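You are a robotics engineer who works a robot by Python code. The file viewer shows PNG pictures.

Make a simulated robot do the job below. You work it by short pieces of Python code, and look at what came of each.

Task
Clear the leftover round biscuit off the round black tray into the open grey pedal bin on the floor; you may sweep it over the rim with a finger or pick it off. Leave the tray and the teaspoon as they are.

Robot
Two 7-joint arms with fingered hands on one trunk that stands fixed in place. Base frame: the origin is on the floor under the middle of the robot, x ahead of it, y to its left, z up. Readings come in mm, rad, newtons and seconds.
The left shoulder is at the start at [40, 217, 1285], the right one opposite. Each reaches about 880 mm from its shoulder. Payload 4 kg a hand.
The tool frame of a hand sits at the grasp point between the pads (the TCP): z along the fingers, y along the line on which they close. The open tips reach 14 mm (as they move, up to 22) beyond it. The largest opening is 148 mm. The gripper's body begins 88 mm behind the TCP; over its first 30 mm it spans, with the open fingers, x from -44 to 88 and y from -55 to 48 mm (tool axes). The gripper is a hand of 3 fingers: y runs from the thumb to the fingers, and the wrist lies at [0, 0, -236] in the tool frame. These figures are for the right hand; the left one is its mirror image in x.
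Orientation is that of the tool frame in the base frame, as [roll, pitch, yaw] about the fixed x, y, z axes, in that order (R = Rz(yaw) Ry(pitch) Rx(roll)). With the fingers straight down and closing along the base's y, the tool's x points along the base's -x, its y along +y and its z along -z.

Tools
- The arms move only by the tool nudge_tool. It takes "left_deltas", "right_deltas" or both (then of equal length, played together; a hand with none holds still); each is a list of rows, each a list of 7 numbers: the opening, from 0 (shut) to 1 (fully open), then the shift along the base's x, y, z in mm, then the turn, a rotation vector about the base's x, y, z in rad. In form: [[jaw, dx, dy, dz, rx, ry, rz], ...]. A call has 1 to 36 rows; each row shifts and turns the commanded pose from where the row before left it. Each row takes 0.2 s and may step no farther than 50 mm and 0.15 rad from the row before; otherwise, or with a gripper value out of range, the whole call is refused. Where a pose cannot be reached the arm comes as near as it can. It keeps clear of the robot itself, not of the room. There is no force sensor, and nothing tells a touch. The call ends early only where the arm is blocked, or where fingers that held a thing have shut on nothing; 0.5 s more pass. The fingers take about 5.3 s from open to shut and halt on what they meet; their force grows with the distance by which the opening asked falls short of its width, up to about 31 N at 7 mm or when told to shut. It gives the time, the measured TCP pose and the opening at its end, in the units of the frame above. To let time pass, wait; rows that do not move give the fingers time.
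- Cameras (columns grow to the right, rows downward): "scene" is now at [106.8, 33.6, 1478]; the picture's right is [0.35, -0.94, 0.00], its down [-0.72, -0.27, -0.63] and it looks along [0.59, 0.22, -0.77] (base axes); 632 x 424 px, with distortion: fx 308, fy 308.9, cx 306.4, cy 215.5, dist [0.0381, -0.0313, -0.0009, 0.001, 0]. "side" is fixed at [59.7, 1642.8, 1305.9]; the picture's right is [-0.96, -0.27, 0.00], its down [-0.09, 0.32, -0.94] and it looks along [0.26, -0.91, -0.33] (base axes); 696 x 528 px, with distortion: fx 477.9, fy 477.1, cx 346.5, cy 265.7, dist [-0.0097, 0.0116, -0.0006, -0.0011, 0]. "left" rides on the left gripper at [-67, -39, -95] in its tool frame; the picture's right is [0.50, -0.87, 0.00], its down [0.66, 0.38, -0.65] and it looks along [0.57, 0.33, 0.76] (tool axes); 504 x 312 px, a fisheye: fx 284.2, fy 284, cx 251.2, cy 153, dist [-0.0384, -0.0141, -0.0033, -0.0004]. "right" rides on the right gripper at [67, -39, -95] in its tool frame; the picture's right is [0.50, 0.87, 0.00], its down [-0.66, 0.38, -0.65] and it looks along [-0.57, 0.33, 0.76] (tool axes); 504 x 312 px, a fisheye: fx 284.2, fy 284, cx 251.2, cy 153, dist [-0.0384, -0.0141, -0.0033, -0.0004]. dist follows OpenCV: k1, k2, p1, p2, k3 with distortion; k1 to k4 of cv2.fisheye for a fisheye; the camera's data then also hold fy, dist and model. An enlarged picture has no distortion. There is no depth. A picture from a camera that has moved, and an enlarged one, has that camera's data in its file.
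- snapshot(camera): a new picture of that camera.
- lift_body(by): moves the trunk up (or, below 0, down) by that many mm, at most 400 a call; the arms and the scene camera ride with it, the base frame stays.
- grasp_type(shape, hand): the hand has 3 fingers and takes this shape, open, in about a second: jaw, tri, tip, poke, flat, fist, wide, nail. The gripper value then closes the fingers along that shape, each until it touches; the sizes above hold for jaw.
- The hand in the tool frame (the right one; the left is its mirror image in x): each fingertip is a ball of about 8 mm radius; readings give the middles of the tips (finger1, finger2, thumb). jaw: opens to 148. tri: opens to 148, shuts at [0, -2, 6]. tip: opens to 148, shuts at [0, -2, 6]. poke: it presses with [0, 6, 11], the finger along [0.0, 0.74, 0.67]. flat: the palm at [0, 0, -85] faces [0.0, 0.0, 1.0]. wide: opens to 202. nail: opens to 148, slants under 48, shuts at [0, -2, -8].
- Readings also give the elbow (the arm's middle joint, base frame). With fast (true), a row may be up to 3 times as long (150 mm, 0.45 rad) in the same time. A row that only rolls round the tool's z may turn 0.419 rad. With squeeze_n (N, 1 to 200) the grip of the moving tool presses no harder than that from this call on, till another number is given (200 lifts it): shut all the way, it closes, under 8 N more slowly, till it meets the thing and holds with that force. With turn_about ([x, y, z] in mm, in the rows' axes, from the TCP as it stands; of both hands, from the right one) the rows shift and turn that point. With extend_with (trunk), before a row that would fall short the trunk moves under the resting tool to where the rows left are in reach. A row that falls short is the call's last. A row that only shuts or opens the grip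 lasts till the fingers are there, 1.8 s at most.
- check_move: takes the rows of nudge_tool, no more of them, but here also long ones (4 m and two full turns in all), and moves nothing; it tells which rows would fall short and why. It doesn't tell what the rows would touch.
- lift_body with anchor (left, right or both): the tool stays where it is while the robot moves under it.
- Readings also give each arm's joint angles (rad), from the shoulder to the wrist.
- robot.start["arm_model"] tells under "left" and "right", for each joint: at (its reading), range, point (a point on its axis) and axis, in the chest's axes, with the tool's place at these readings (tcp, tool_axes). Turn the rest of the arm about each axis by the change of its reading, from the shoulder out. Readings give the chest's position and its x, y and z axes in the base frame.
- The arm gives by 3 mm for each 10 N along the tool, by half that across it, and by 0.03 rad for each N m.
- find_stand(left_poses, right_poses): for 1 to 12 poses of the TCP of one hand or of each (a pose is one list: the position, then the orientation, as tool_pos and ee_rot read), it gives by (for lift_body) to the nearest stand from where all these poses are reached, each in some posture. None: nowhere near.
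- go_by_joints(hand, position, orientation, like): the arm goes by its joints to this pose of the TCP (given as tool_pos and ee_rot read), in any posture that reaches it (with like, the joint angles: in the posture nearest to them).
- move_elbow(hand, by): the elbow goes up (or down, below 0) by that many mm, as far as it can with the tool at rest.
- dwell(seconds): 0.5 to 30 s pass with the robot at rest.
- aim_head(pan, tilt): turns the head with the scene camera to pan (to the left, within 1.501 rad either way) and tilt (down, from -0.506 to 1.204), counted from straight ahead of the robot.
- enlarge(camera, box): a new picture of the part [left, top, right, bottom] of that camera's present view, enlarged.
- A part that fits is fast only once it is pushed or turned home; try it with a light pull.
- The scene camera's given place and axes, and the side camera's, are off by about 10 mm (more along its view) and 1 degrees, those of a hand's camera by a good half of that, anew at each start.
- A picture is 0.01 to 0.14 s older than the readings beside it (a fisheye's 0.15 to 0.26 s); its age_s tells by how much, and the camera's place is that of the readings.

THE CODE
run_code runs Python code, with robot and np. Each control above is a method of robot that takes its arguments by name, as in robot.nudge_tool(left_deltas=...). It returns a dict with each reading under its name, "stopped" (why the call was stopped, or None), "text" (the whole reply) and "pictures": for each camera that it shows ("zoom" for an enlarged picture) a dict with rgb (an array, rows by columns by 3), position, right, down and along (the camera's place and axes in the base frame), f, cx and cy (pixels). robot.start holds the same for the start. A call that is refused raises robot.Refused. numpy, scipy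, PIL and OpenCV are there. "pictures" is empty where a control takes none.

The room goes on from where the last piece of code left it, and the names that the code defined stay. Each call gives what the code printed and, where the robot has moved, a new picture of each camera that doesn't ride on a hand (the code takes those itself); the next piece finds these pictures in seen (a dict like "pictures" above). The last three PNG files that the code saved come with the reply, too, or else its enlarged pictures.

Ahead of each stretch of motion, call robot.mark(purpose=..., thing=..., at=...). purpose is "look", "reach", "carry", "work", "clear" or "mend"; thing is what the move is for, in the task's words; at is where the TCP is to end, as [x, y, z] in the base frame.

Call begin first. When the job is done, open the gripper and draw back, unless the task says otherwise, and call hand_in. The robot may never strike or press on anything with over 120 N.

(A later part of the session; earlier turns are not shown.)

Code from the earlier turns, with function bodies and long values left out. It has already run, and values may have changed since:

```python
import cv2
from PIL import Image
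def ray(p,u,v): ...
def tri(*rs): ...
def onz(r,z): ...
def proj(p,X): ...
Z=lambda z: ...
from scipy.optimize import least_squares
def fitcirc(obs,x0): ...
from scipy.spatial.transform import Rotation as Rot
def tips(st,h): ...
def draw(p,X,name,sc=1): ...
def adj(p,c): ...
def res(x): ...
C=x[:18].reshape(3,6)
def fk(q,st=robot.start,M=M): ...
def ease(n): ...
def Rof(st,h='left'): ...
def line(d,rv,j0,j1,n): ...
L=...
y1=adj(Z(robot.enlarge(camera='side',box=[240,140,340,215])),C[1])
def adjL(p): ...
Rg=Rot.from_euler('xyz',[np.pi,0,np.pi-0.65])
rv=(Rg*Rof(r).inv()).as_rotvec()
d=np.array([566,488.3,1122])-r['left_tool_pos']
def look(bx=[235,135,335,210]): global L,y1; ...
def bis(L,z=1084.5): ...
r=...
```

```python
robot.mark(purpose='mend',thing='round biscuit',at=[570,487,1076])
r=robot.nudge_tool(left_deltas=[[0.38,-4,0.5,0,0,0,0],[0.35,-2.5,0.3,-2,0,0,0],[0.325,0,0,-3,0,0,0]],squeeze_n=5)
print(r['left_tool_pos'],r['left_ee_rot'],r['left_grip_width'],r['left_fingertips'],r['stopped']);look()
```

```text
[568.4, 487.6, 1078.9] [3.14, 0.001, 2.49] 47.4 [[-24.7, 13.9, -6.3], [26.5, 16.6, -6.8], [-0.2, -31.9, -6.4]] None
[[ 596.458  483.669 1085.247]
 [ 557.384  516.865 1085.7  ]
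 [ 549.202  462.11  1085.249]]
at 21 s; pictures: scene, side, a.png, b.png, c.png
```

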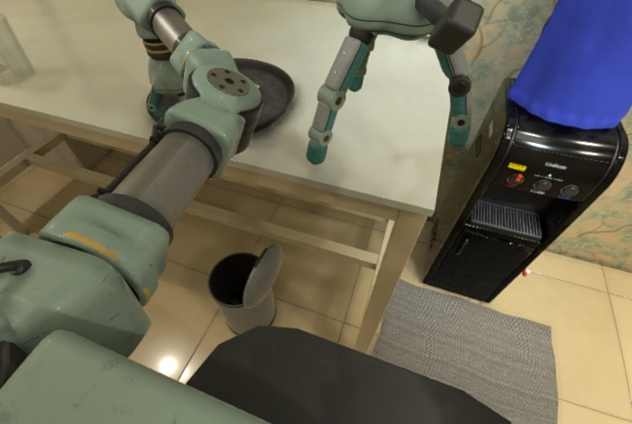

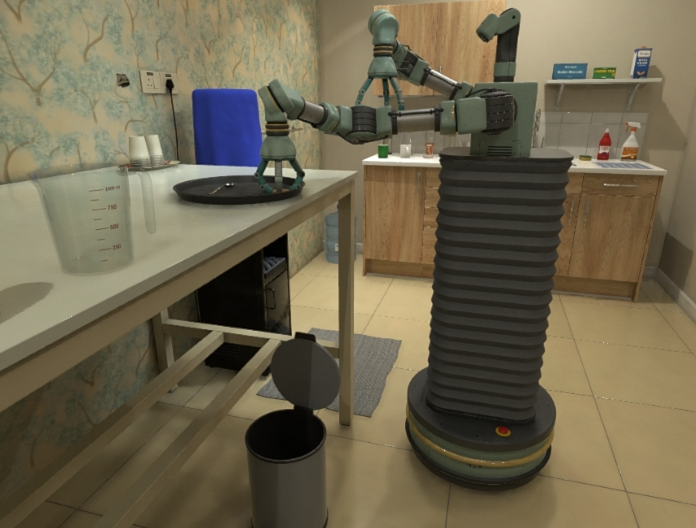

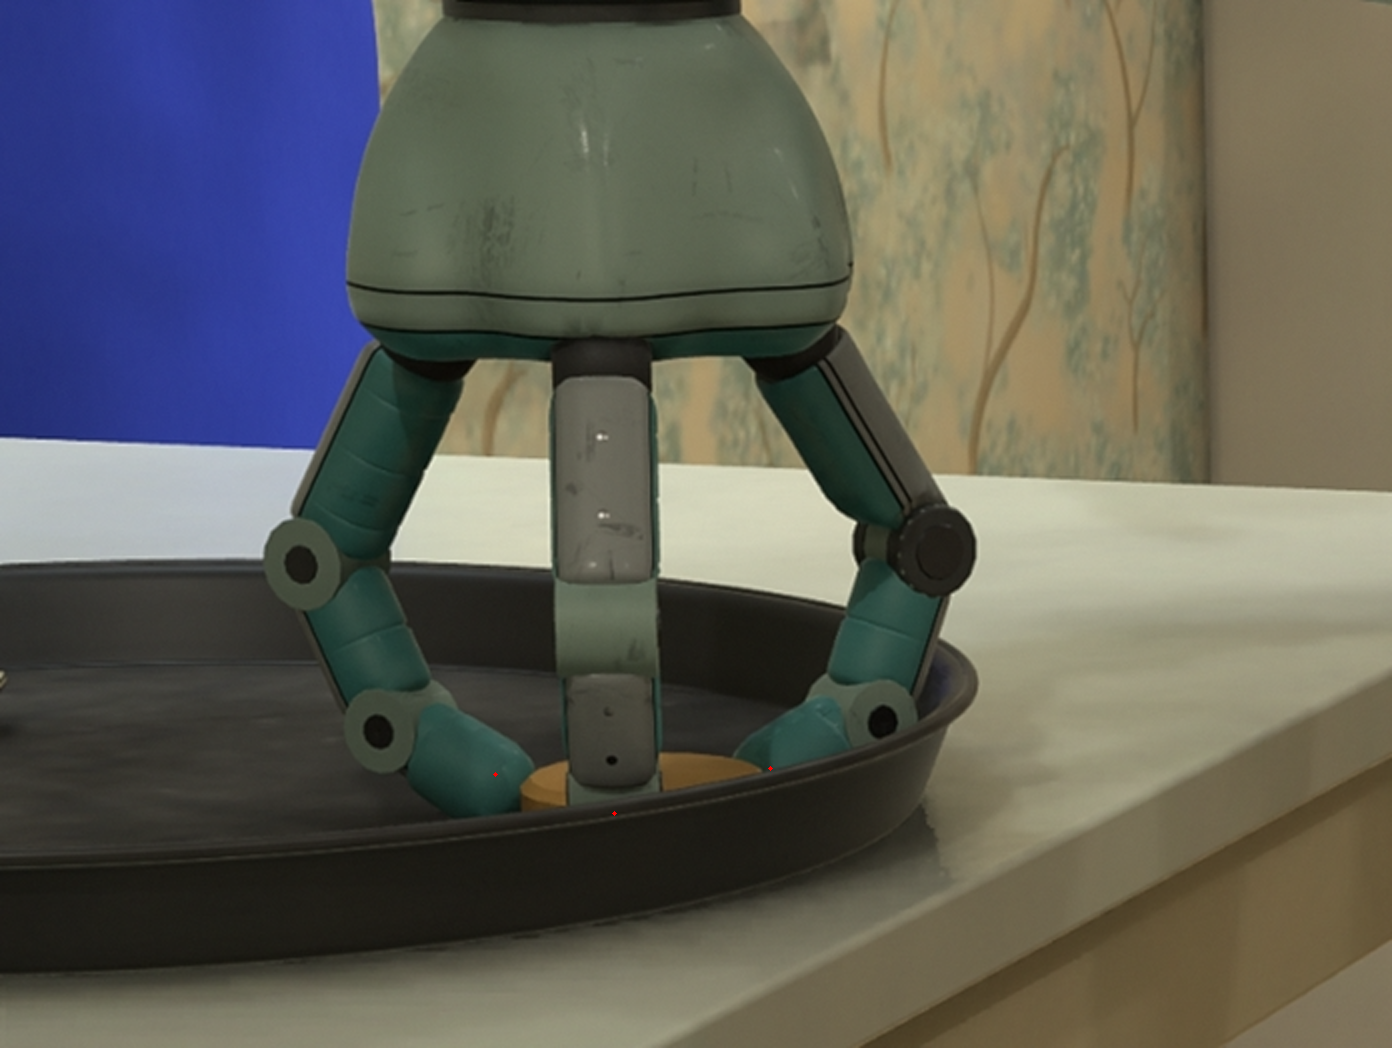

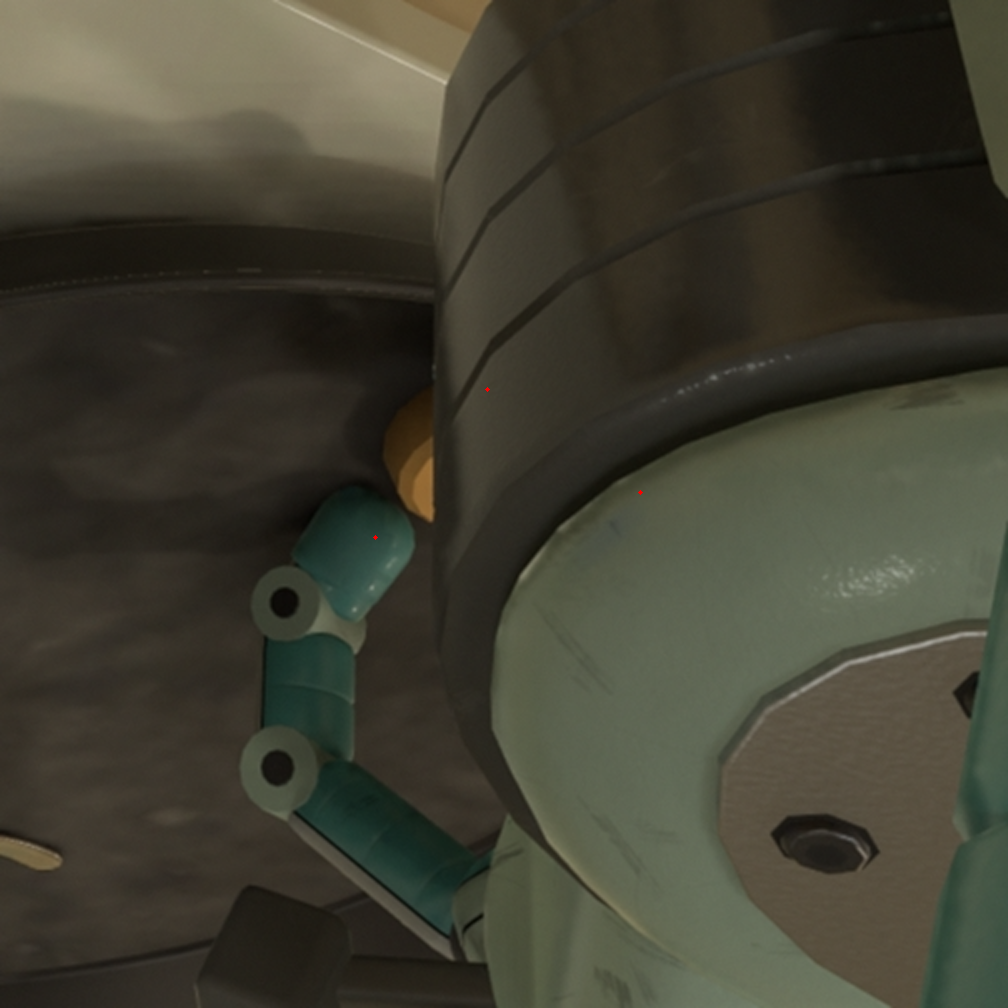

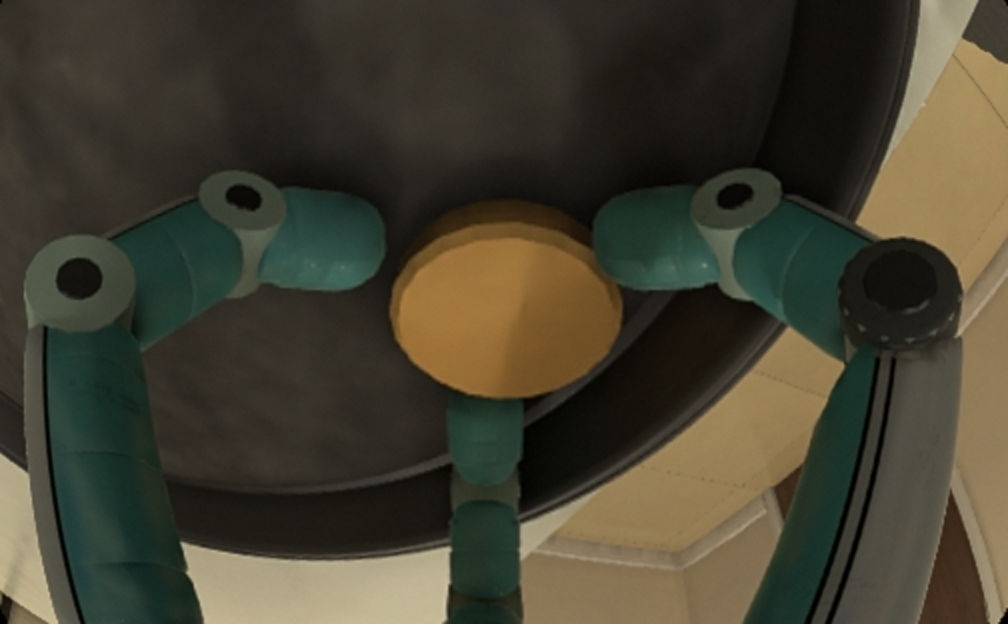

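```python
robot.mark(purpose='mend',thing='round biscuit',at=[568,488,1078])
r=robot.nudge_tool(left_deltas=[[0,0,0,0,0,0,0]],squeeze_n=5)
print(r['t'],r['left_tool_pos'],r['left_ee_rot'],r['left_grip_width'],r['left_fingertips'],r['stopped']);look()
G0=Z(robot.enlarge(camera='left',box=[160,80,330,225]));draw(G0,None,'c.png',2)
```

```text
21.4 [567.4, 487.4, 1076.7] [-3.142, 0.003, 2.49] 45.9 [[-22.9, 13.0, -10.0], [26.5, 17.2, -7.4], [0.4, -31.2, -8.1]] None
[[ 593.466  483.864 1086.774]
 [ 556.741  517.158 1084.027]
 [ 548.139  462.847 1084.786]]
at 21 s; pictures: scene, side, a.png, b.png, c.png
```

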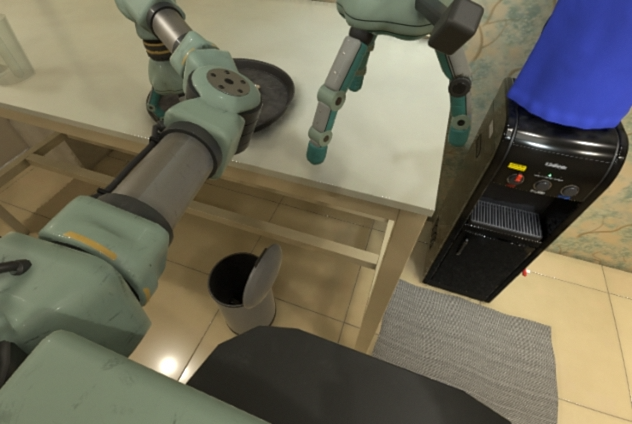

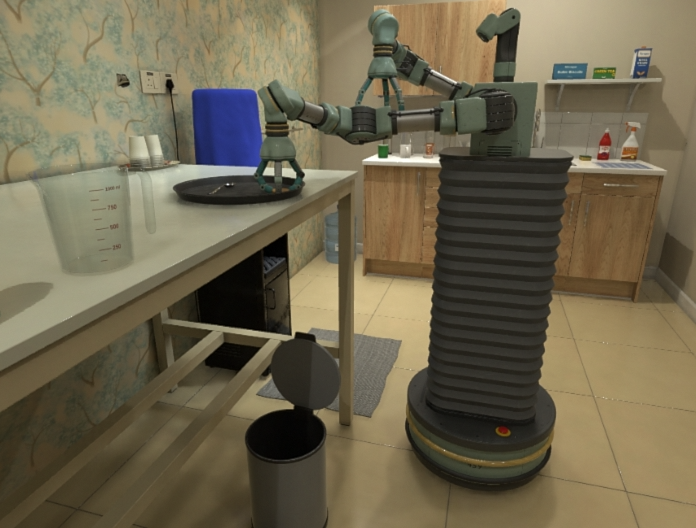

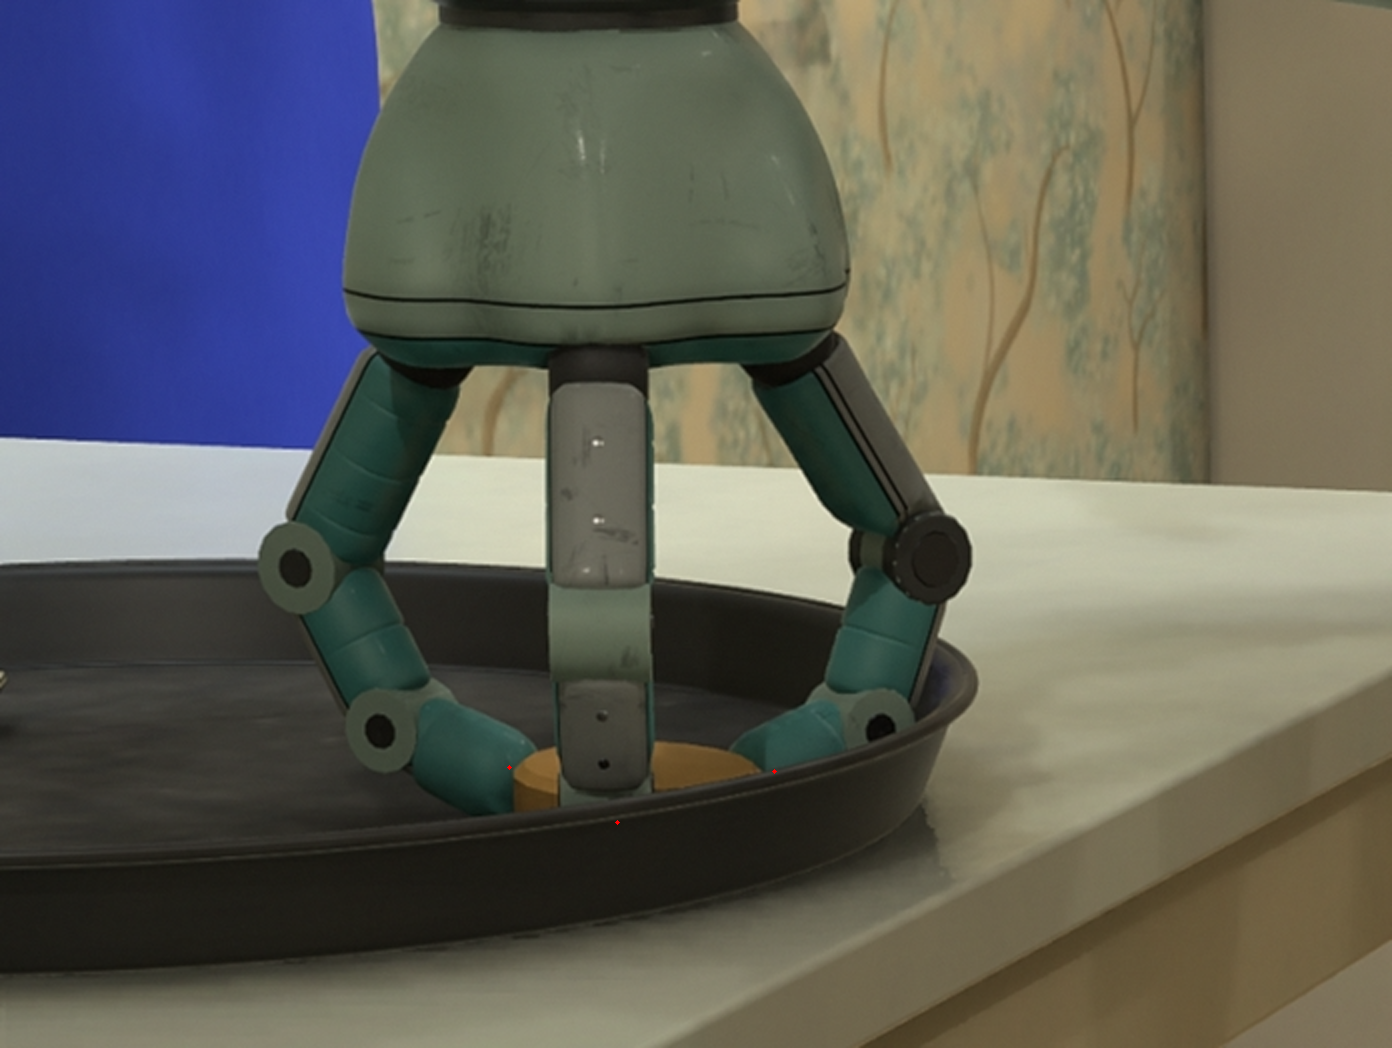

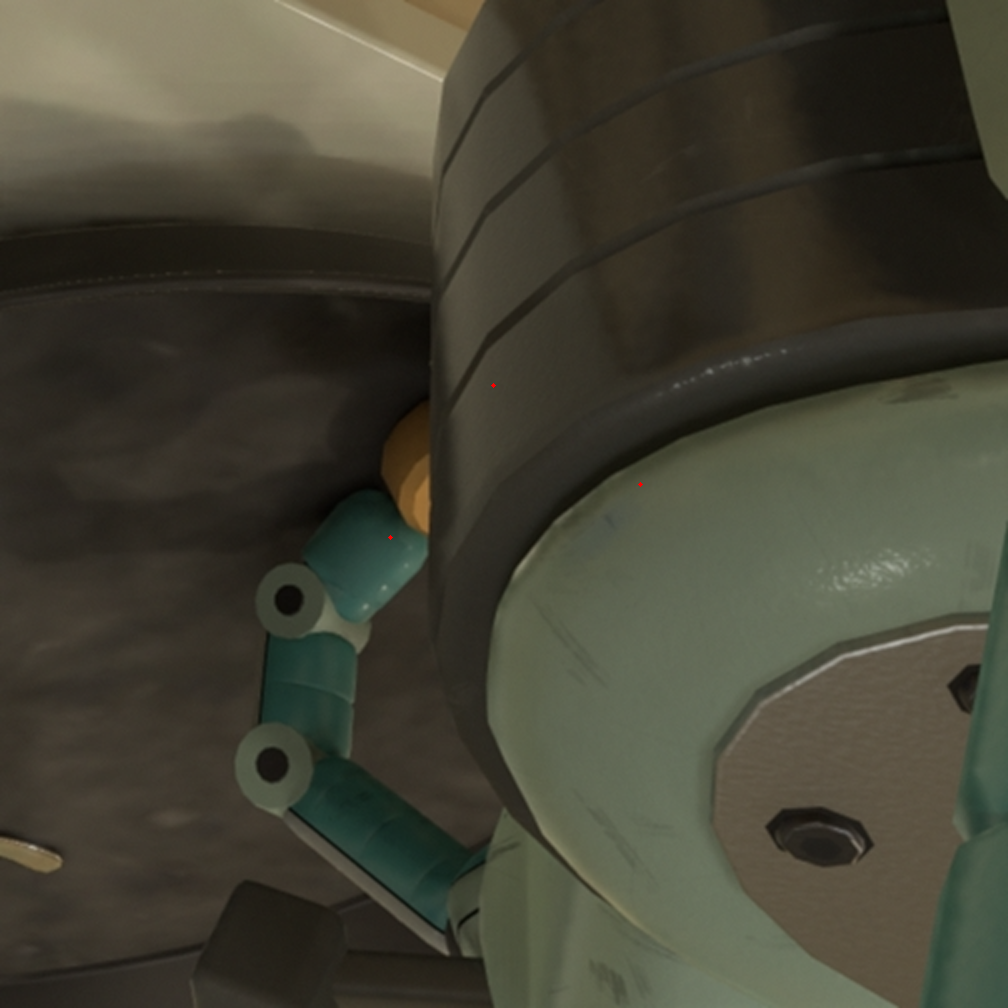

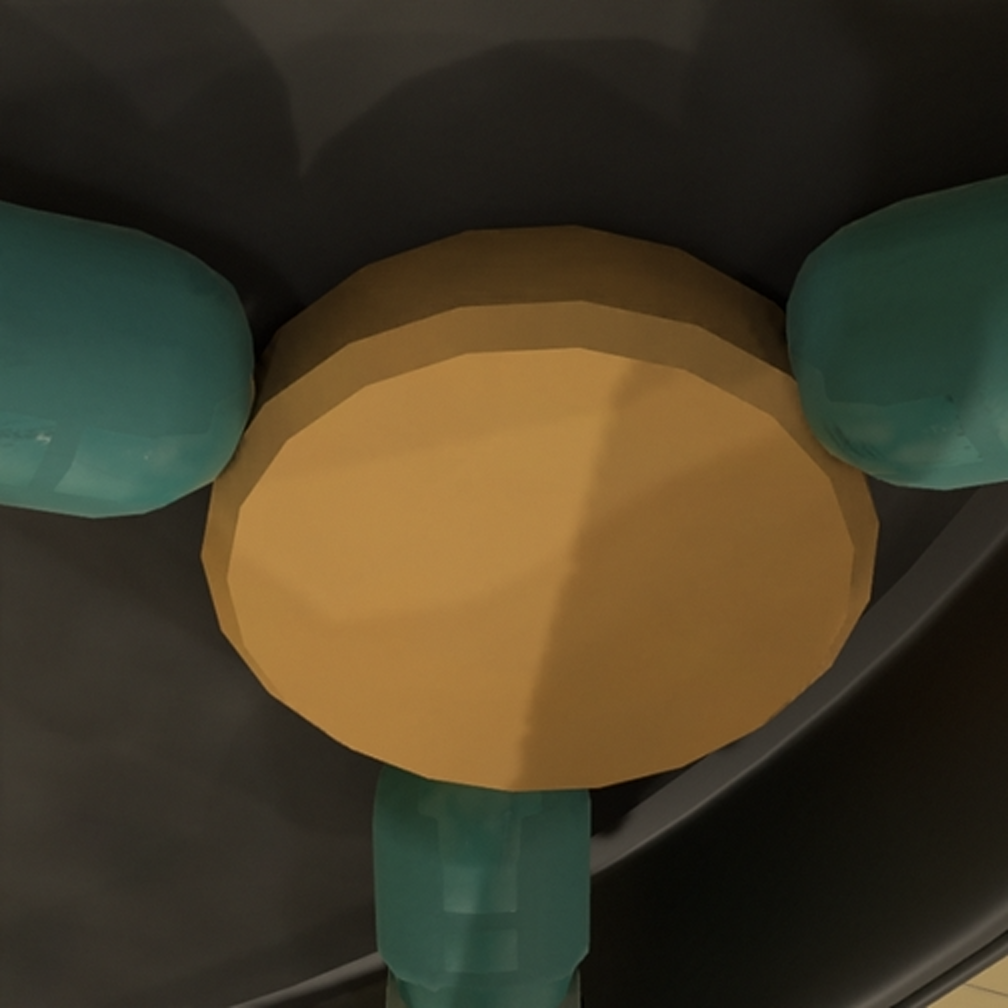

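```python
robot.mark(purpose='carry',thing='round biscuit',at=[570,487,1115])
r=robot.nudge_tool(left_deltas=[[0,0,0,4,0,0,0],[0,0.5,0,7,0,0,0],[0,0.5,0,8,0,0,0],[0,0.5,0,8,0,0,0],[0,0,0,7,0,0,0],[0,0,0,4,0,0,0]])
print(r['t'],r['left_tool_pos'],r['left_grip_width'],r['left_fingertips'],r['stopped'])
GB=[160,80,330,225];SB=[250,150,310,200]
G1=Z(robot.enlarge(camera='left',box=GB));S1=Z(robot.enlarge(camera='side',box=SB))
r=robot.dwell(seconds=2)
print(r['t'],r['left_tool_pos'],r['left_grip_width'],r['left_fingertips'],r['stopped'])
G2=Z(robot.enlarge(camera='left',box=GB));S2=Z(robot.enlarge(camera='side',box=SB))
Image.fromarray(np.hstack([G0['rgb'],G1['rgb'],G2['rgb']])).save('c.png')
Image.fromarray(np.hstack([S1['rgb'],S2['rgb']])).save('a.png')
draw(S2,None,'b.png',2)
```

```text
22.9 [570.2, 485.4, 1115.3] 45.9 [[-22.9, 14.1, -9.5], [26.1, 16.5, -8.1], [0.4, -31.2, -8.1]] None
24.9 [570.3, 485.7, 1115.2] 45.9 [[-22.9, 14.1, -9.5], [26.1, 16.5, -8.1], [0.4, -31.2, -8.1]] None
at 25 s; pictures: scene, side, c.png, a.png, b.png
```

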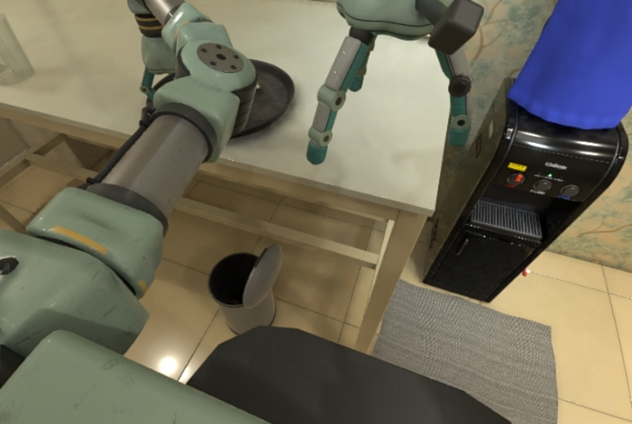

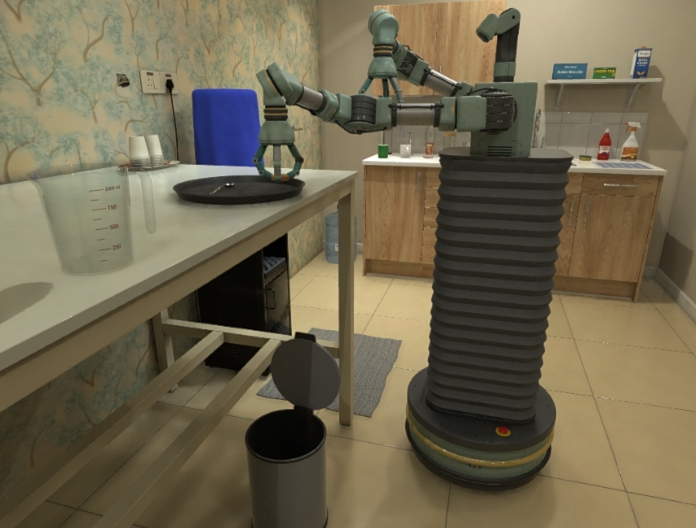

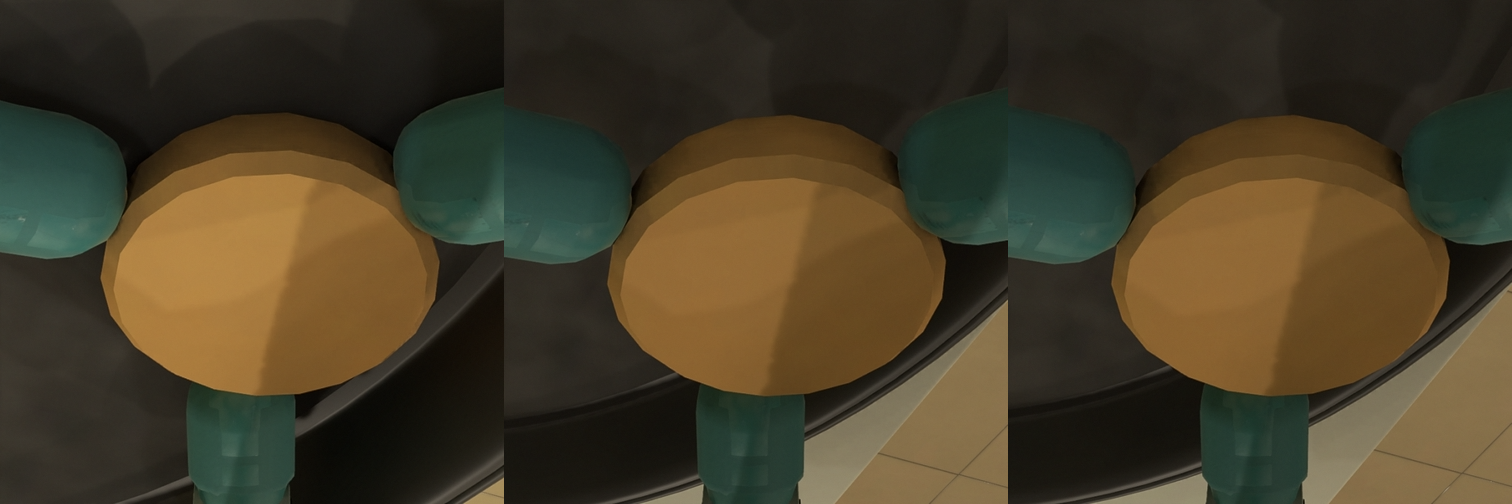

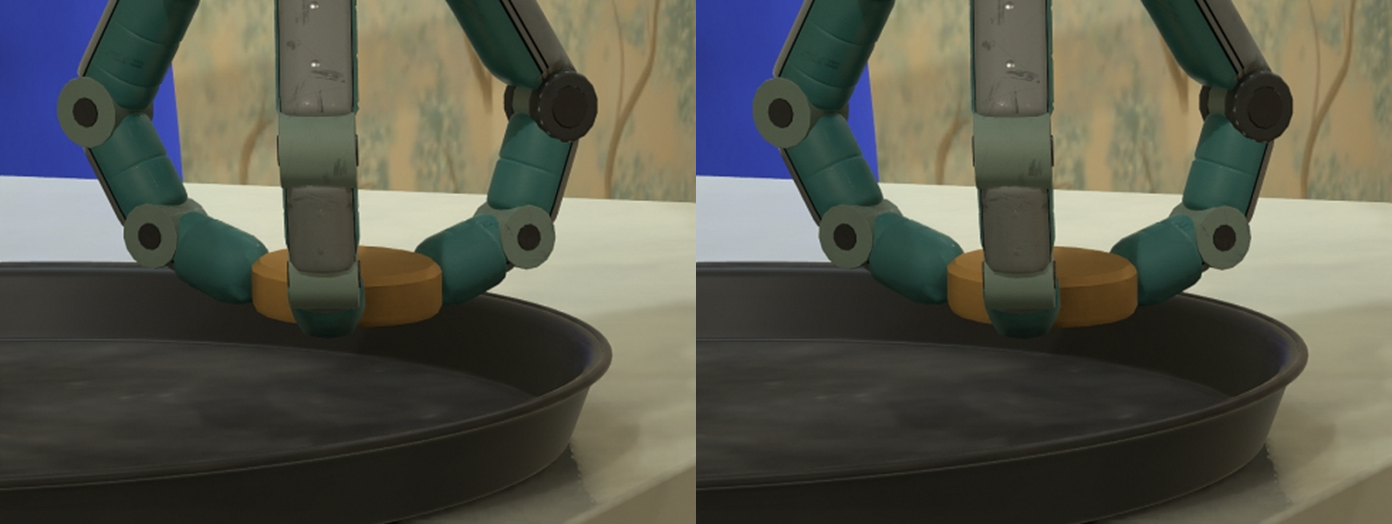

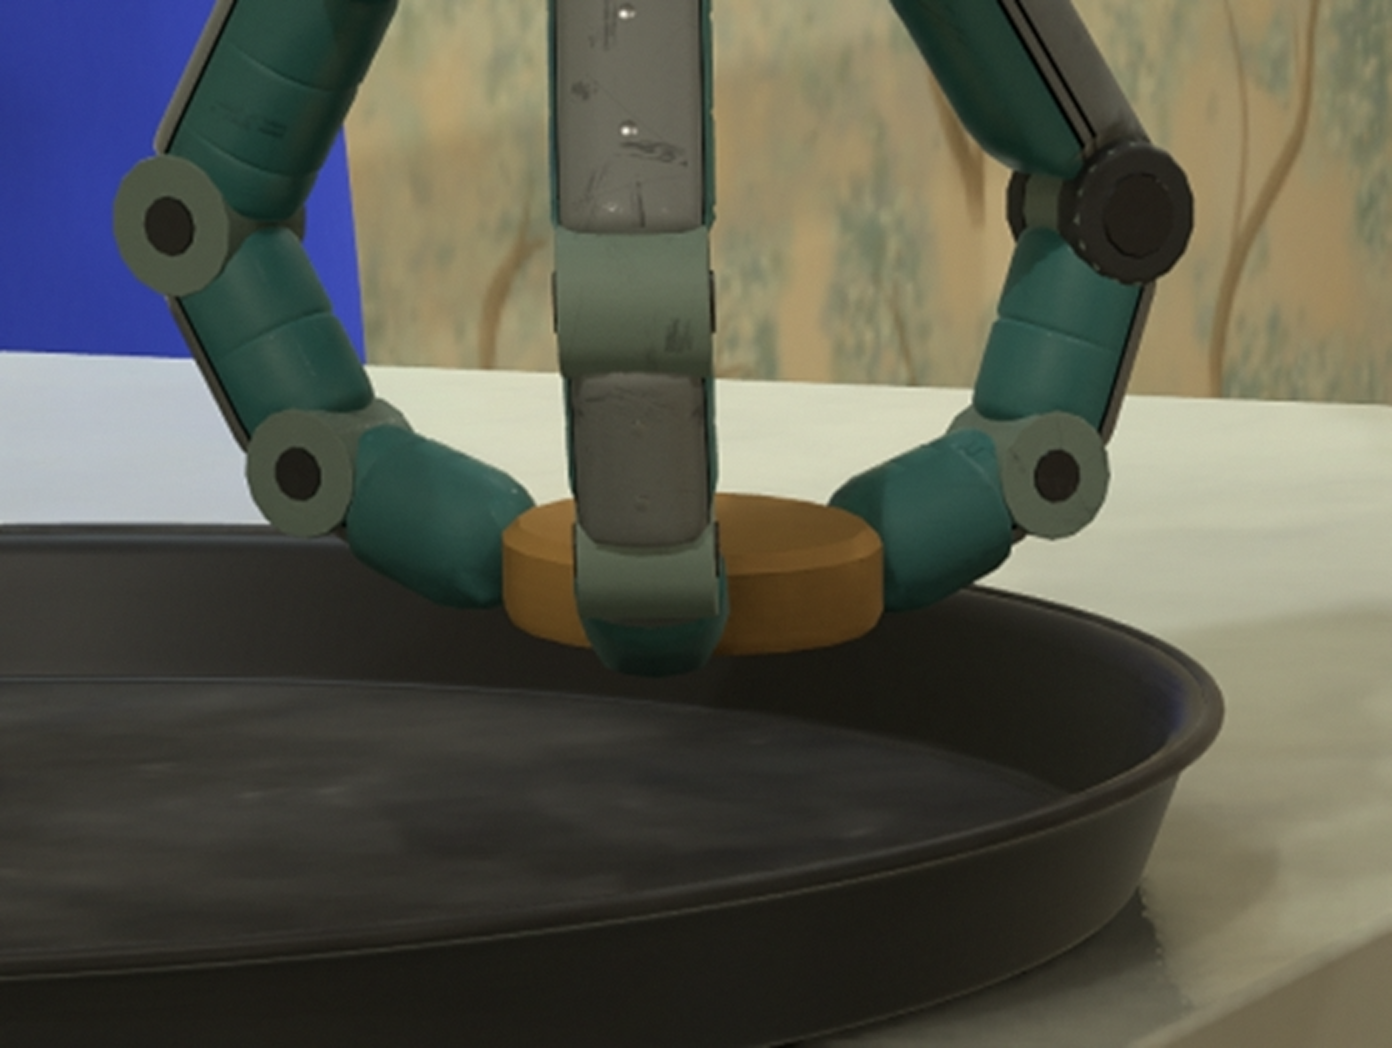

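```python
for rv in ([0,-0.3,0],[0,-0.35,-0.3],[0,-0.25,-0.3]):
    print(rv,robot.check_move(left_deltas=[[0,-165,48,3,*rv],[0,90,5,-110,0,0,0],[0,65,0,-130,0,0,0],[0,0,0,-90,0,0,0]])['text'])
Rr=adj(robot.snapshot(camera='right')['pictures']['right'],C[2])
draw(Rr,[[498,y,1071] for y in range(-47,500,50)],'a.png',2);print(tips(r,'right'))
```

```text
[0, -0.3, 0] every row is in reach
left fingertips at the last pose, as now bent (base frame): [[583.0, 538.0, 805.0], [547.0, 569.0, 793.0], [540.0, 516.0, 790.0]]
[0, -0.35, -0.3] every row is in reach
left fingertips at the last pose, as now bent (base frame): [[580.0, 530.0, 806.0], [556.0, 571.0, 793.0], [534.0, 523.0, 788.0]]
[0, -0.25, -0.3] every row is in reach
left fingertips at the last pose, as now bent (base frame): [[582.0, 530.0, 803.0], [557.0, 571.0, 794.0], [534.0, 522.0, 790.0]]
[[ 321.051  104.654 1284.159]
 [ 463.251  104.739 1283.89 ]
 [ 391.723  -18.104 1283.75 ]]
at 25 s; pictures: scene, side, a.png
```

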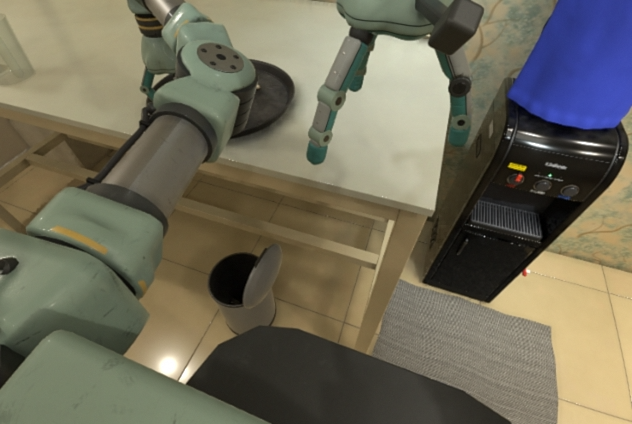

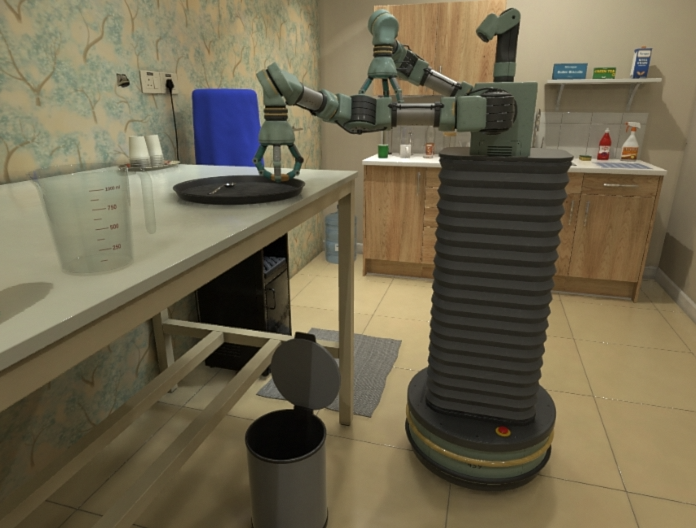

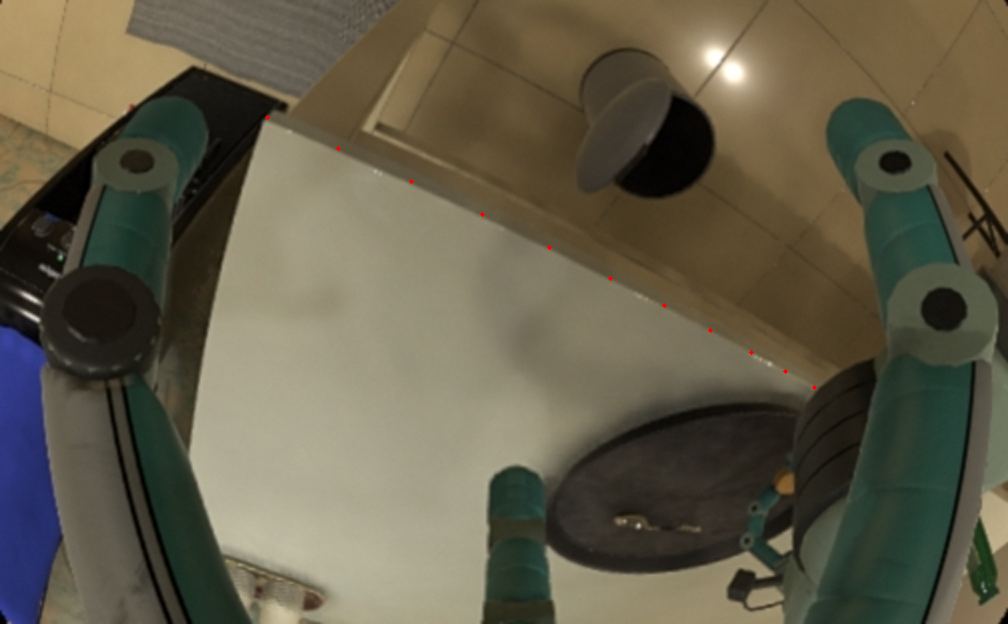

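```python
robot.mark(purpose='carry',thing='round biscuit',at=[405,534,1120])
r=robot.nudge_tool(left_deltas=line([-165,48,5],[0,-0.27,-0.25],0,0,16))
print(r['text'])
G3=Z(robot.enlarge(camera='left',box=GB))
Image.fromarray(np.hstack([G2['rgb'],G3['rgb']])).save('c.png')
L=robot.snapshot(camera='left')['pictures']['left'];draw(L,None,'a.png',2)
print(fk(r['left_joint angles'],r)[2],L['position'])
```

```text
t: 28.4
left_tool_pos: [405.5, 533.6, 1122.6]
left_ee_rot: [2.951, 0.189, 2.222]
left_grip_width: 45.9
left_shape: nail
left_fingertips: [[-22.9, 14.1, -9.5], [26.1, 16.5, -8.1], [0.4, -31.2, -8.1]]
left_joint angles: [1.703, 0.058, 1.47, 1.834, 0.915, 2.161, 1.183]
left_elbow: [399.5, 270.4, 1333.6]
right_tool_pos: [392.0, 63.3, 1290.1]
right_ee_rot: [-3.141, -0.004, 3.14]
right_grip_width: 147.6
right_shape: jaw
right_fingertips: [[70.9, 41.3, 6.2], [-71.3, 41.3, 5.9], [0.3, -81.5, 6.4]]
right_joint angles: [1.995, 0.042, -1.297, 1.536, -2.018, 2.353, 2.309]
right_elbow: [368.5, -202.3, 1438.9]
left joints allow a turn about the tool's z of: [5.934, -2.269]
trunk travel left (down, up): [-451.0, 55.0]
chest position: [5.7, 2.4, 1280.2]
chest axes: [[1.0, 0.0, -0.0046], [0.0, 1.0, -0.0015], [0.0046, 0.0015, 1.0]]
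head pan, tilt: [0.361, 0.878]
[[  40.506  146.202 1281.124]
 [  40.493  216.302 1281.122]
 [ 148.913  222.625 1295.544]
 [ 399.761  267.274 1331.821]
 [ 399.079  360.616 1341.307]
 [ 337.622  539.003 1351.829]
 [ 352.253  537.372 1298.834]] [ 391.   460.7 1217.2]
at 28 s; pictures: scene, side, c.png, a.png
```

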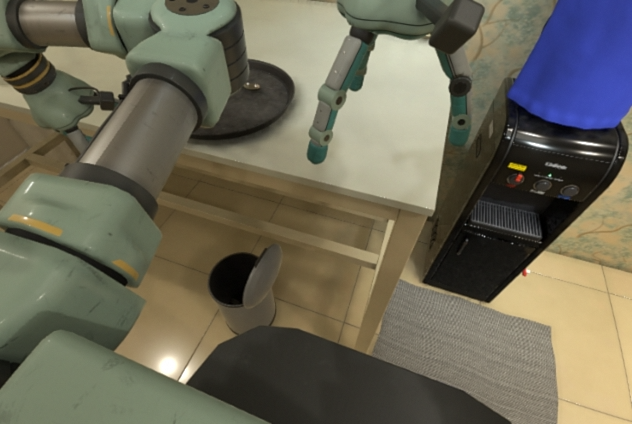

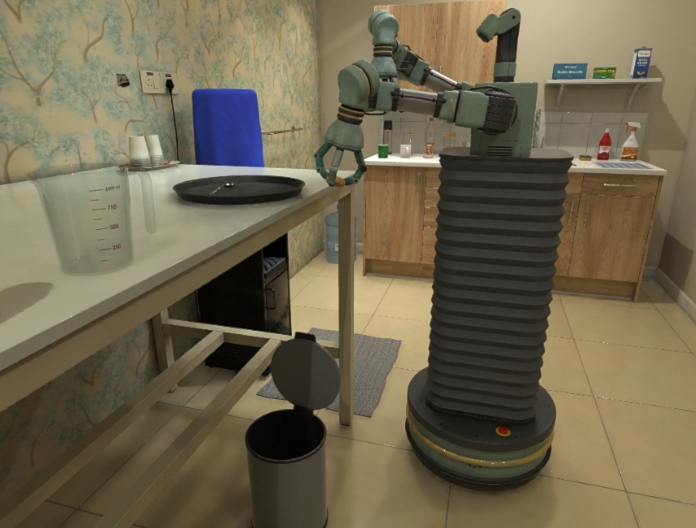

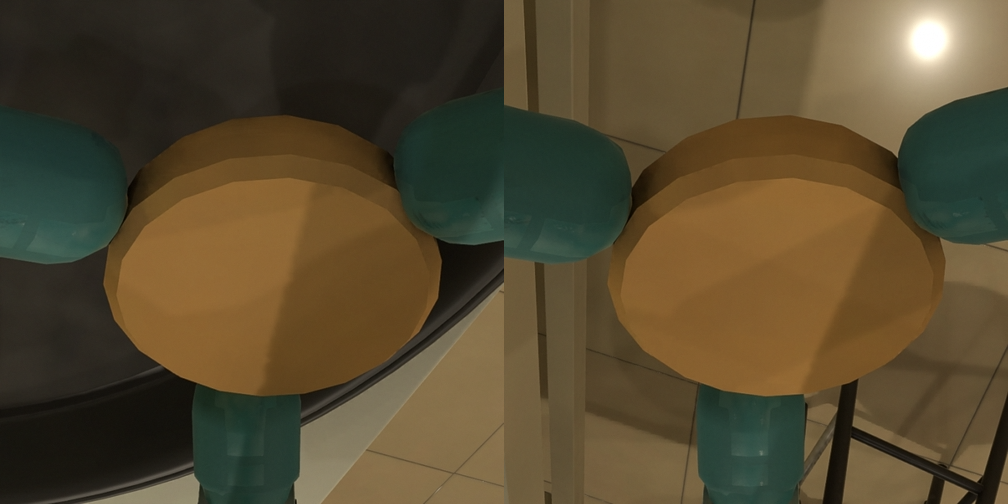

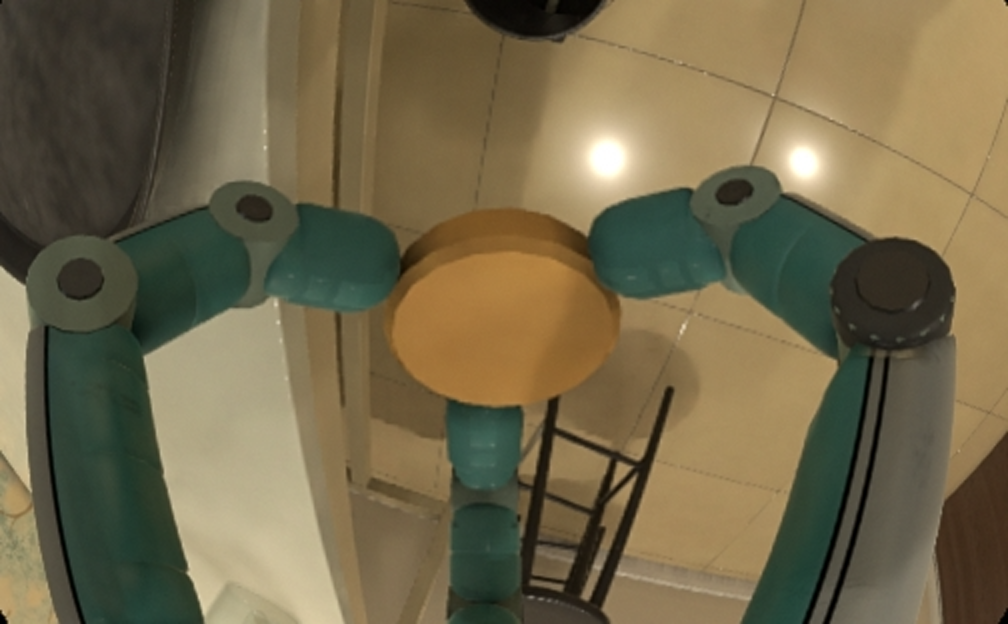

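```python
y1=adj(Z(robot.enlarge(camera='side',box=[290,0,470,200])),C[1])
draw(y1,[[498,y,z] for y in (267,) for z in range(1250,1450,20)]+[[400,267,1332]]+[[498,60,z] for z in range(1450,1600,20)],'a.png',2)
Sc=adj(robot.snapshot(camera='scene')['pictures']['scene'],C[0])
a=np.linspace(0,2*np.pi,24)
draw(Sc,[[392+55*np.cos(t),262+55*np.sin(t),1395] for t in a],'b.png',2)
print(onz(ray(adjL(L),133,72),1071))
```

```text
[ 497.255  541.314 1071.   ]
at 28 s; pictures: a.png, b.png
```

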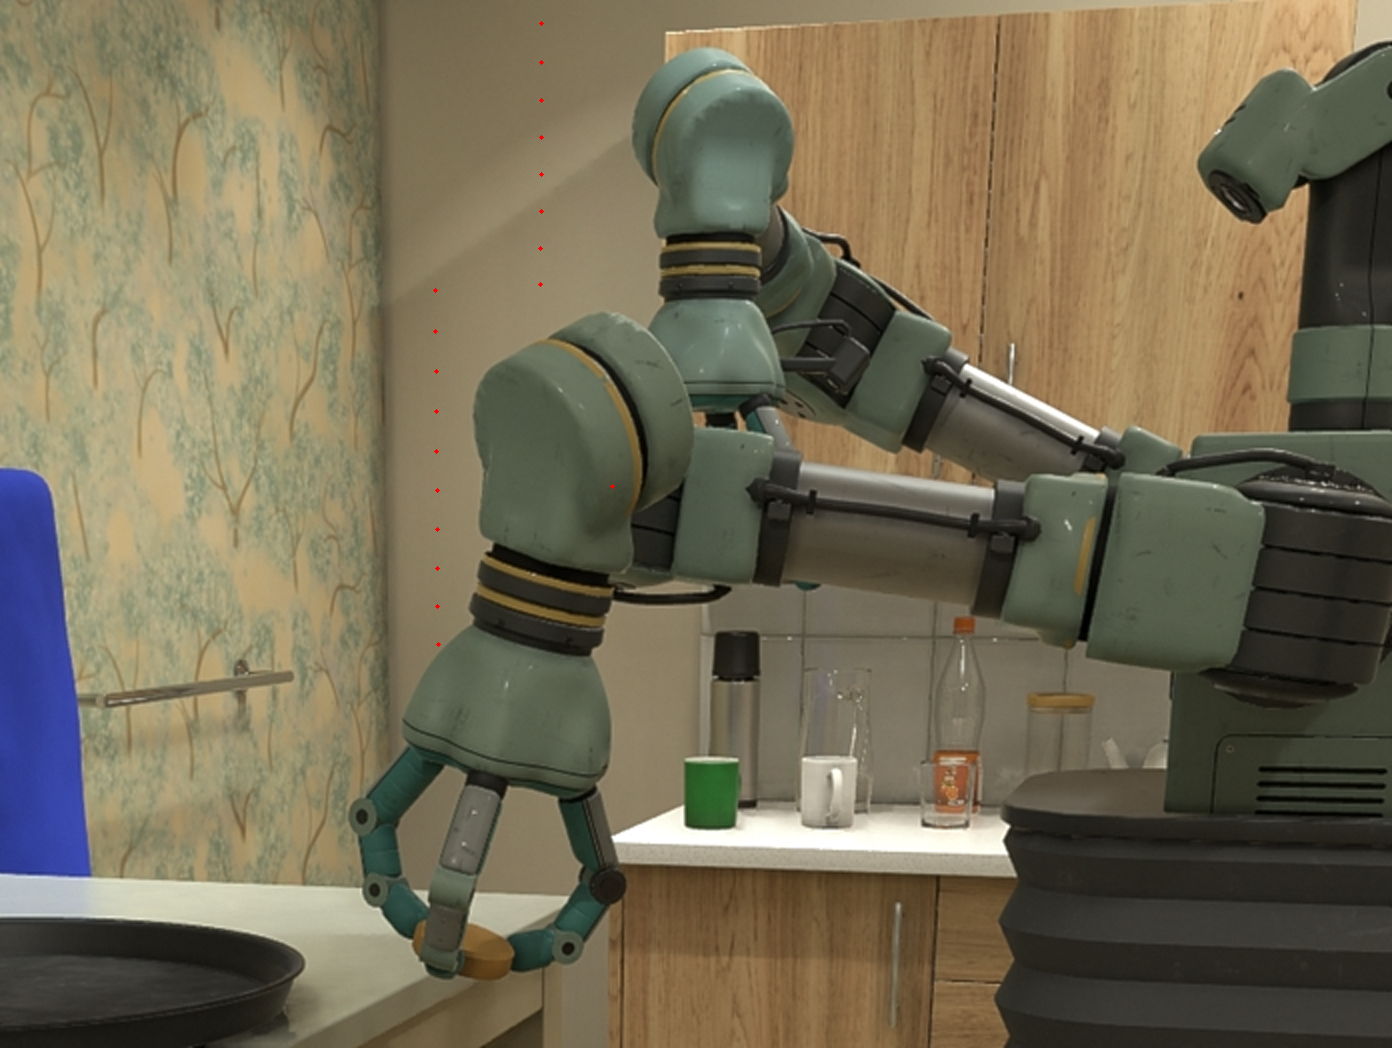

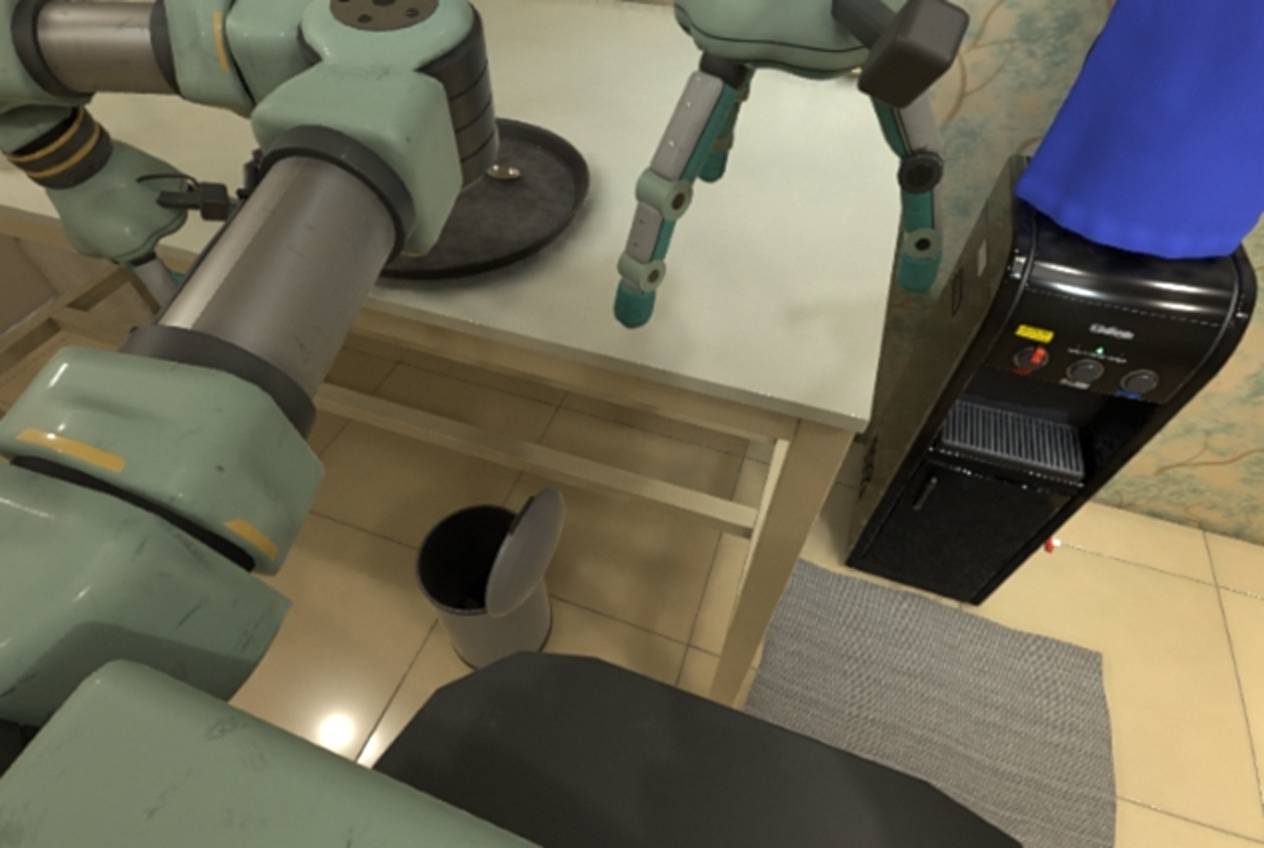

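```python
robot.mark(purpose='carry',thing='round biscuit',at=[405,534,722])
r=robot.lift_body(by=-400)
print(r['text'])
G4=Z(robot.enlarge(camera='left',box=GB))
Image.fromarray(np.hstack([G3['rgb'],G4['rgb']])).save('c.png')
L=robot.snapshot(camera='left')['pictures']['left']
rim=[[568+123*np.cos(t),520+123*np.sin(t),346] for t in a]
draw(adjL(L),rim,'a.png',2)
Sc=adj(robot.snapshot(camera='scene')['pictures']['scene'],C[0]);draw(Sc,rim,'b.png',2)
def bez(P,n,jaw):
    s=ease(n)[:,None];P=np.array(P,float)
    X=(1-s)**3*P[0]+3*s*(1-s)**2*P[1]+3*s*s*(1-s)*P[2]+s**3*P[3]
    return [[jaw,*map(float,d),0,0,0] for d in np.diff(X,axis=0)]
p=np.array(r['left_tool_pos']);E=np.array([566,535,392.])
rows=bez([p,p+[70,5,-100],E+[-5,3,110],E],18,0)
print(robot.check_move(left_deltas=rows)['text'])
```

```text
t: 33.7
left_tool_pos: [405.6, 534.0, 720.3]
left_ee_rot: [2.95, 0.187, 2.224]
left_grip_width: 45.9
left_shape: nail
left_fingertips: [[-22.9, 14.1, -9.5], [26.1, 16.5, -8.1], [0.4, -31.2, -8.1]]
left_joint angles: [1.719, 0.058, 1.484, 1.826, 0.922, 2.129, 1.208]
left_elbow: [395.3, 269.3, 935.0]
right_tool_pos: [393.3, 62.1, 890.0]
right_ee_rot: [-3.141, -0.004, 3.14]
right_grip_width: 147.6
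right_shape: jaw
right_fingertips: [[70.9, 41.3, 6.2], [-71.3, 41.3, 5.9], [0.3, -81.5, 6.4]]
right_joint angles: [1.998, 0.044, -1.3, 1.527, -2.014, 2.351, 2.302]
right_elbow: [368.4, -203.3, 1039.9]
trunk travel left (down, up): [-51.0, 455.0]
chest position: [4.1, 1.3, 878.0]
chest axes: [[1.0, 0.0, -0.0046], [0.0, 1.0, -0.0015], [0.0046, 0.0015, 1.0]]
head pan, tilt: [0.361, 0.878]
every row is in reach
left fingertips at the last pose, as now bent (base frame): [[588.0, 527.0, 407.0], [560.0, 566.0, 397.0], [540.0, 517.0, 393.0]]
at 34 s; pictures: scene, side, c.png, a.png, b.png
```

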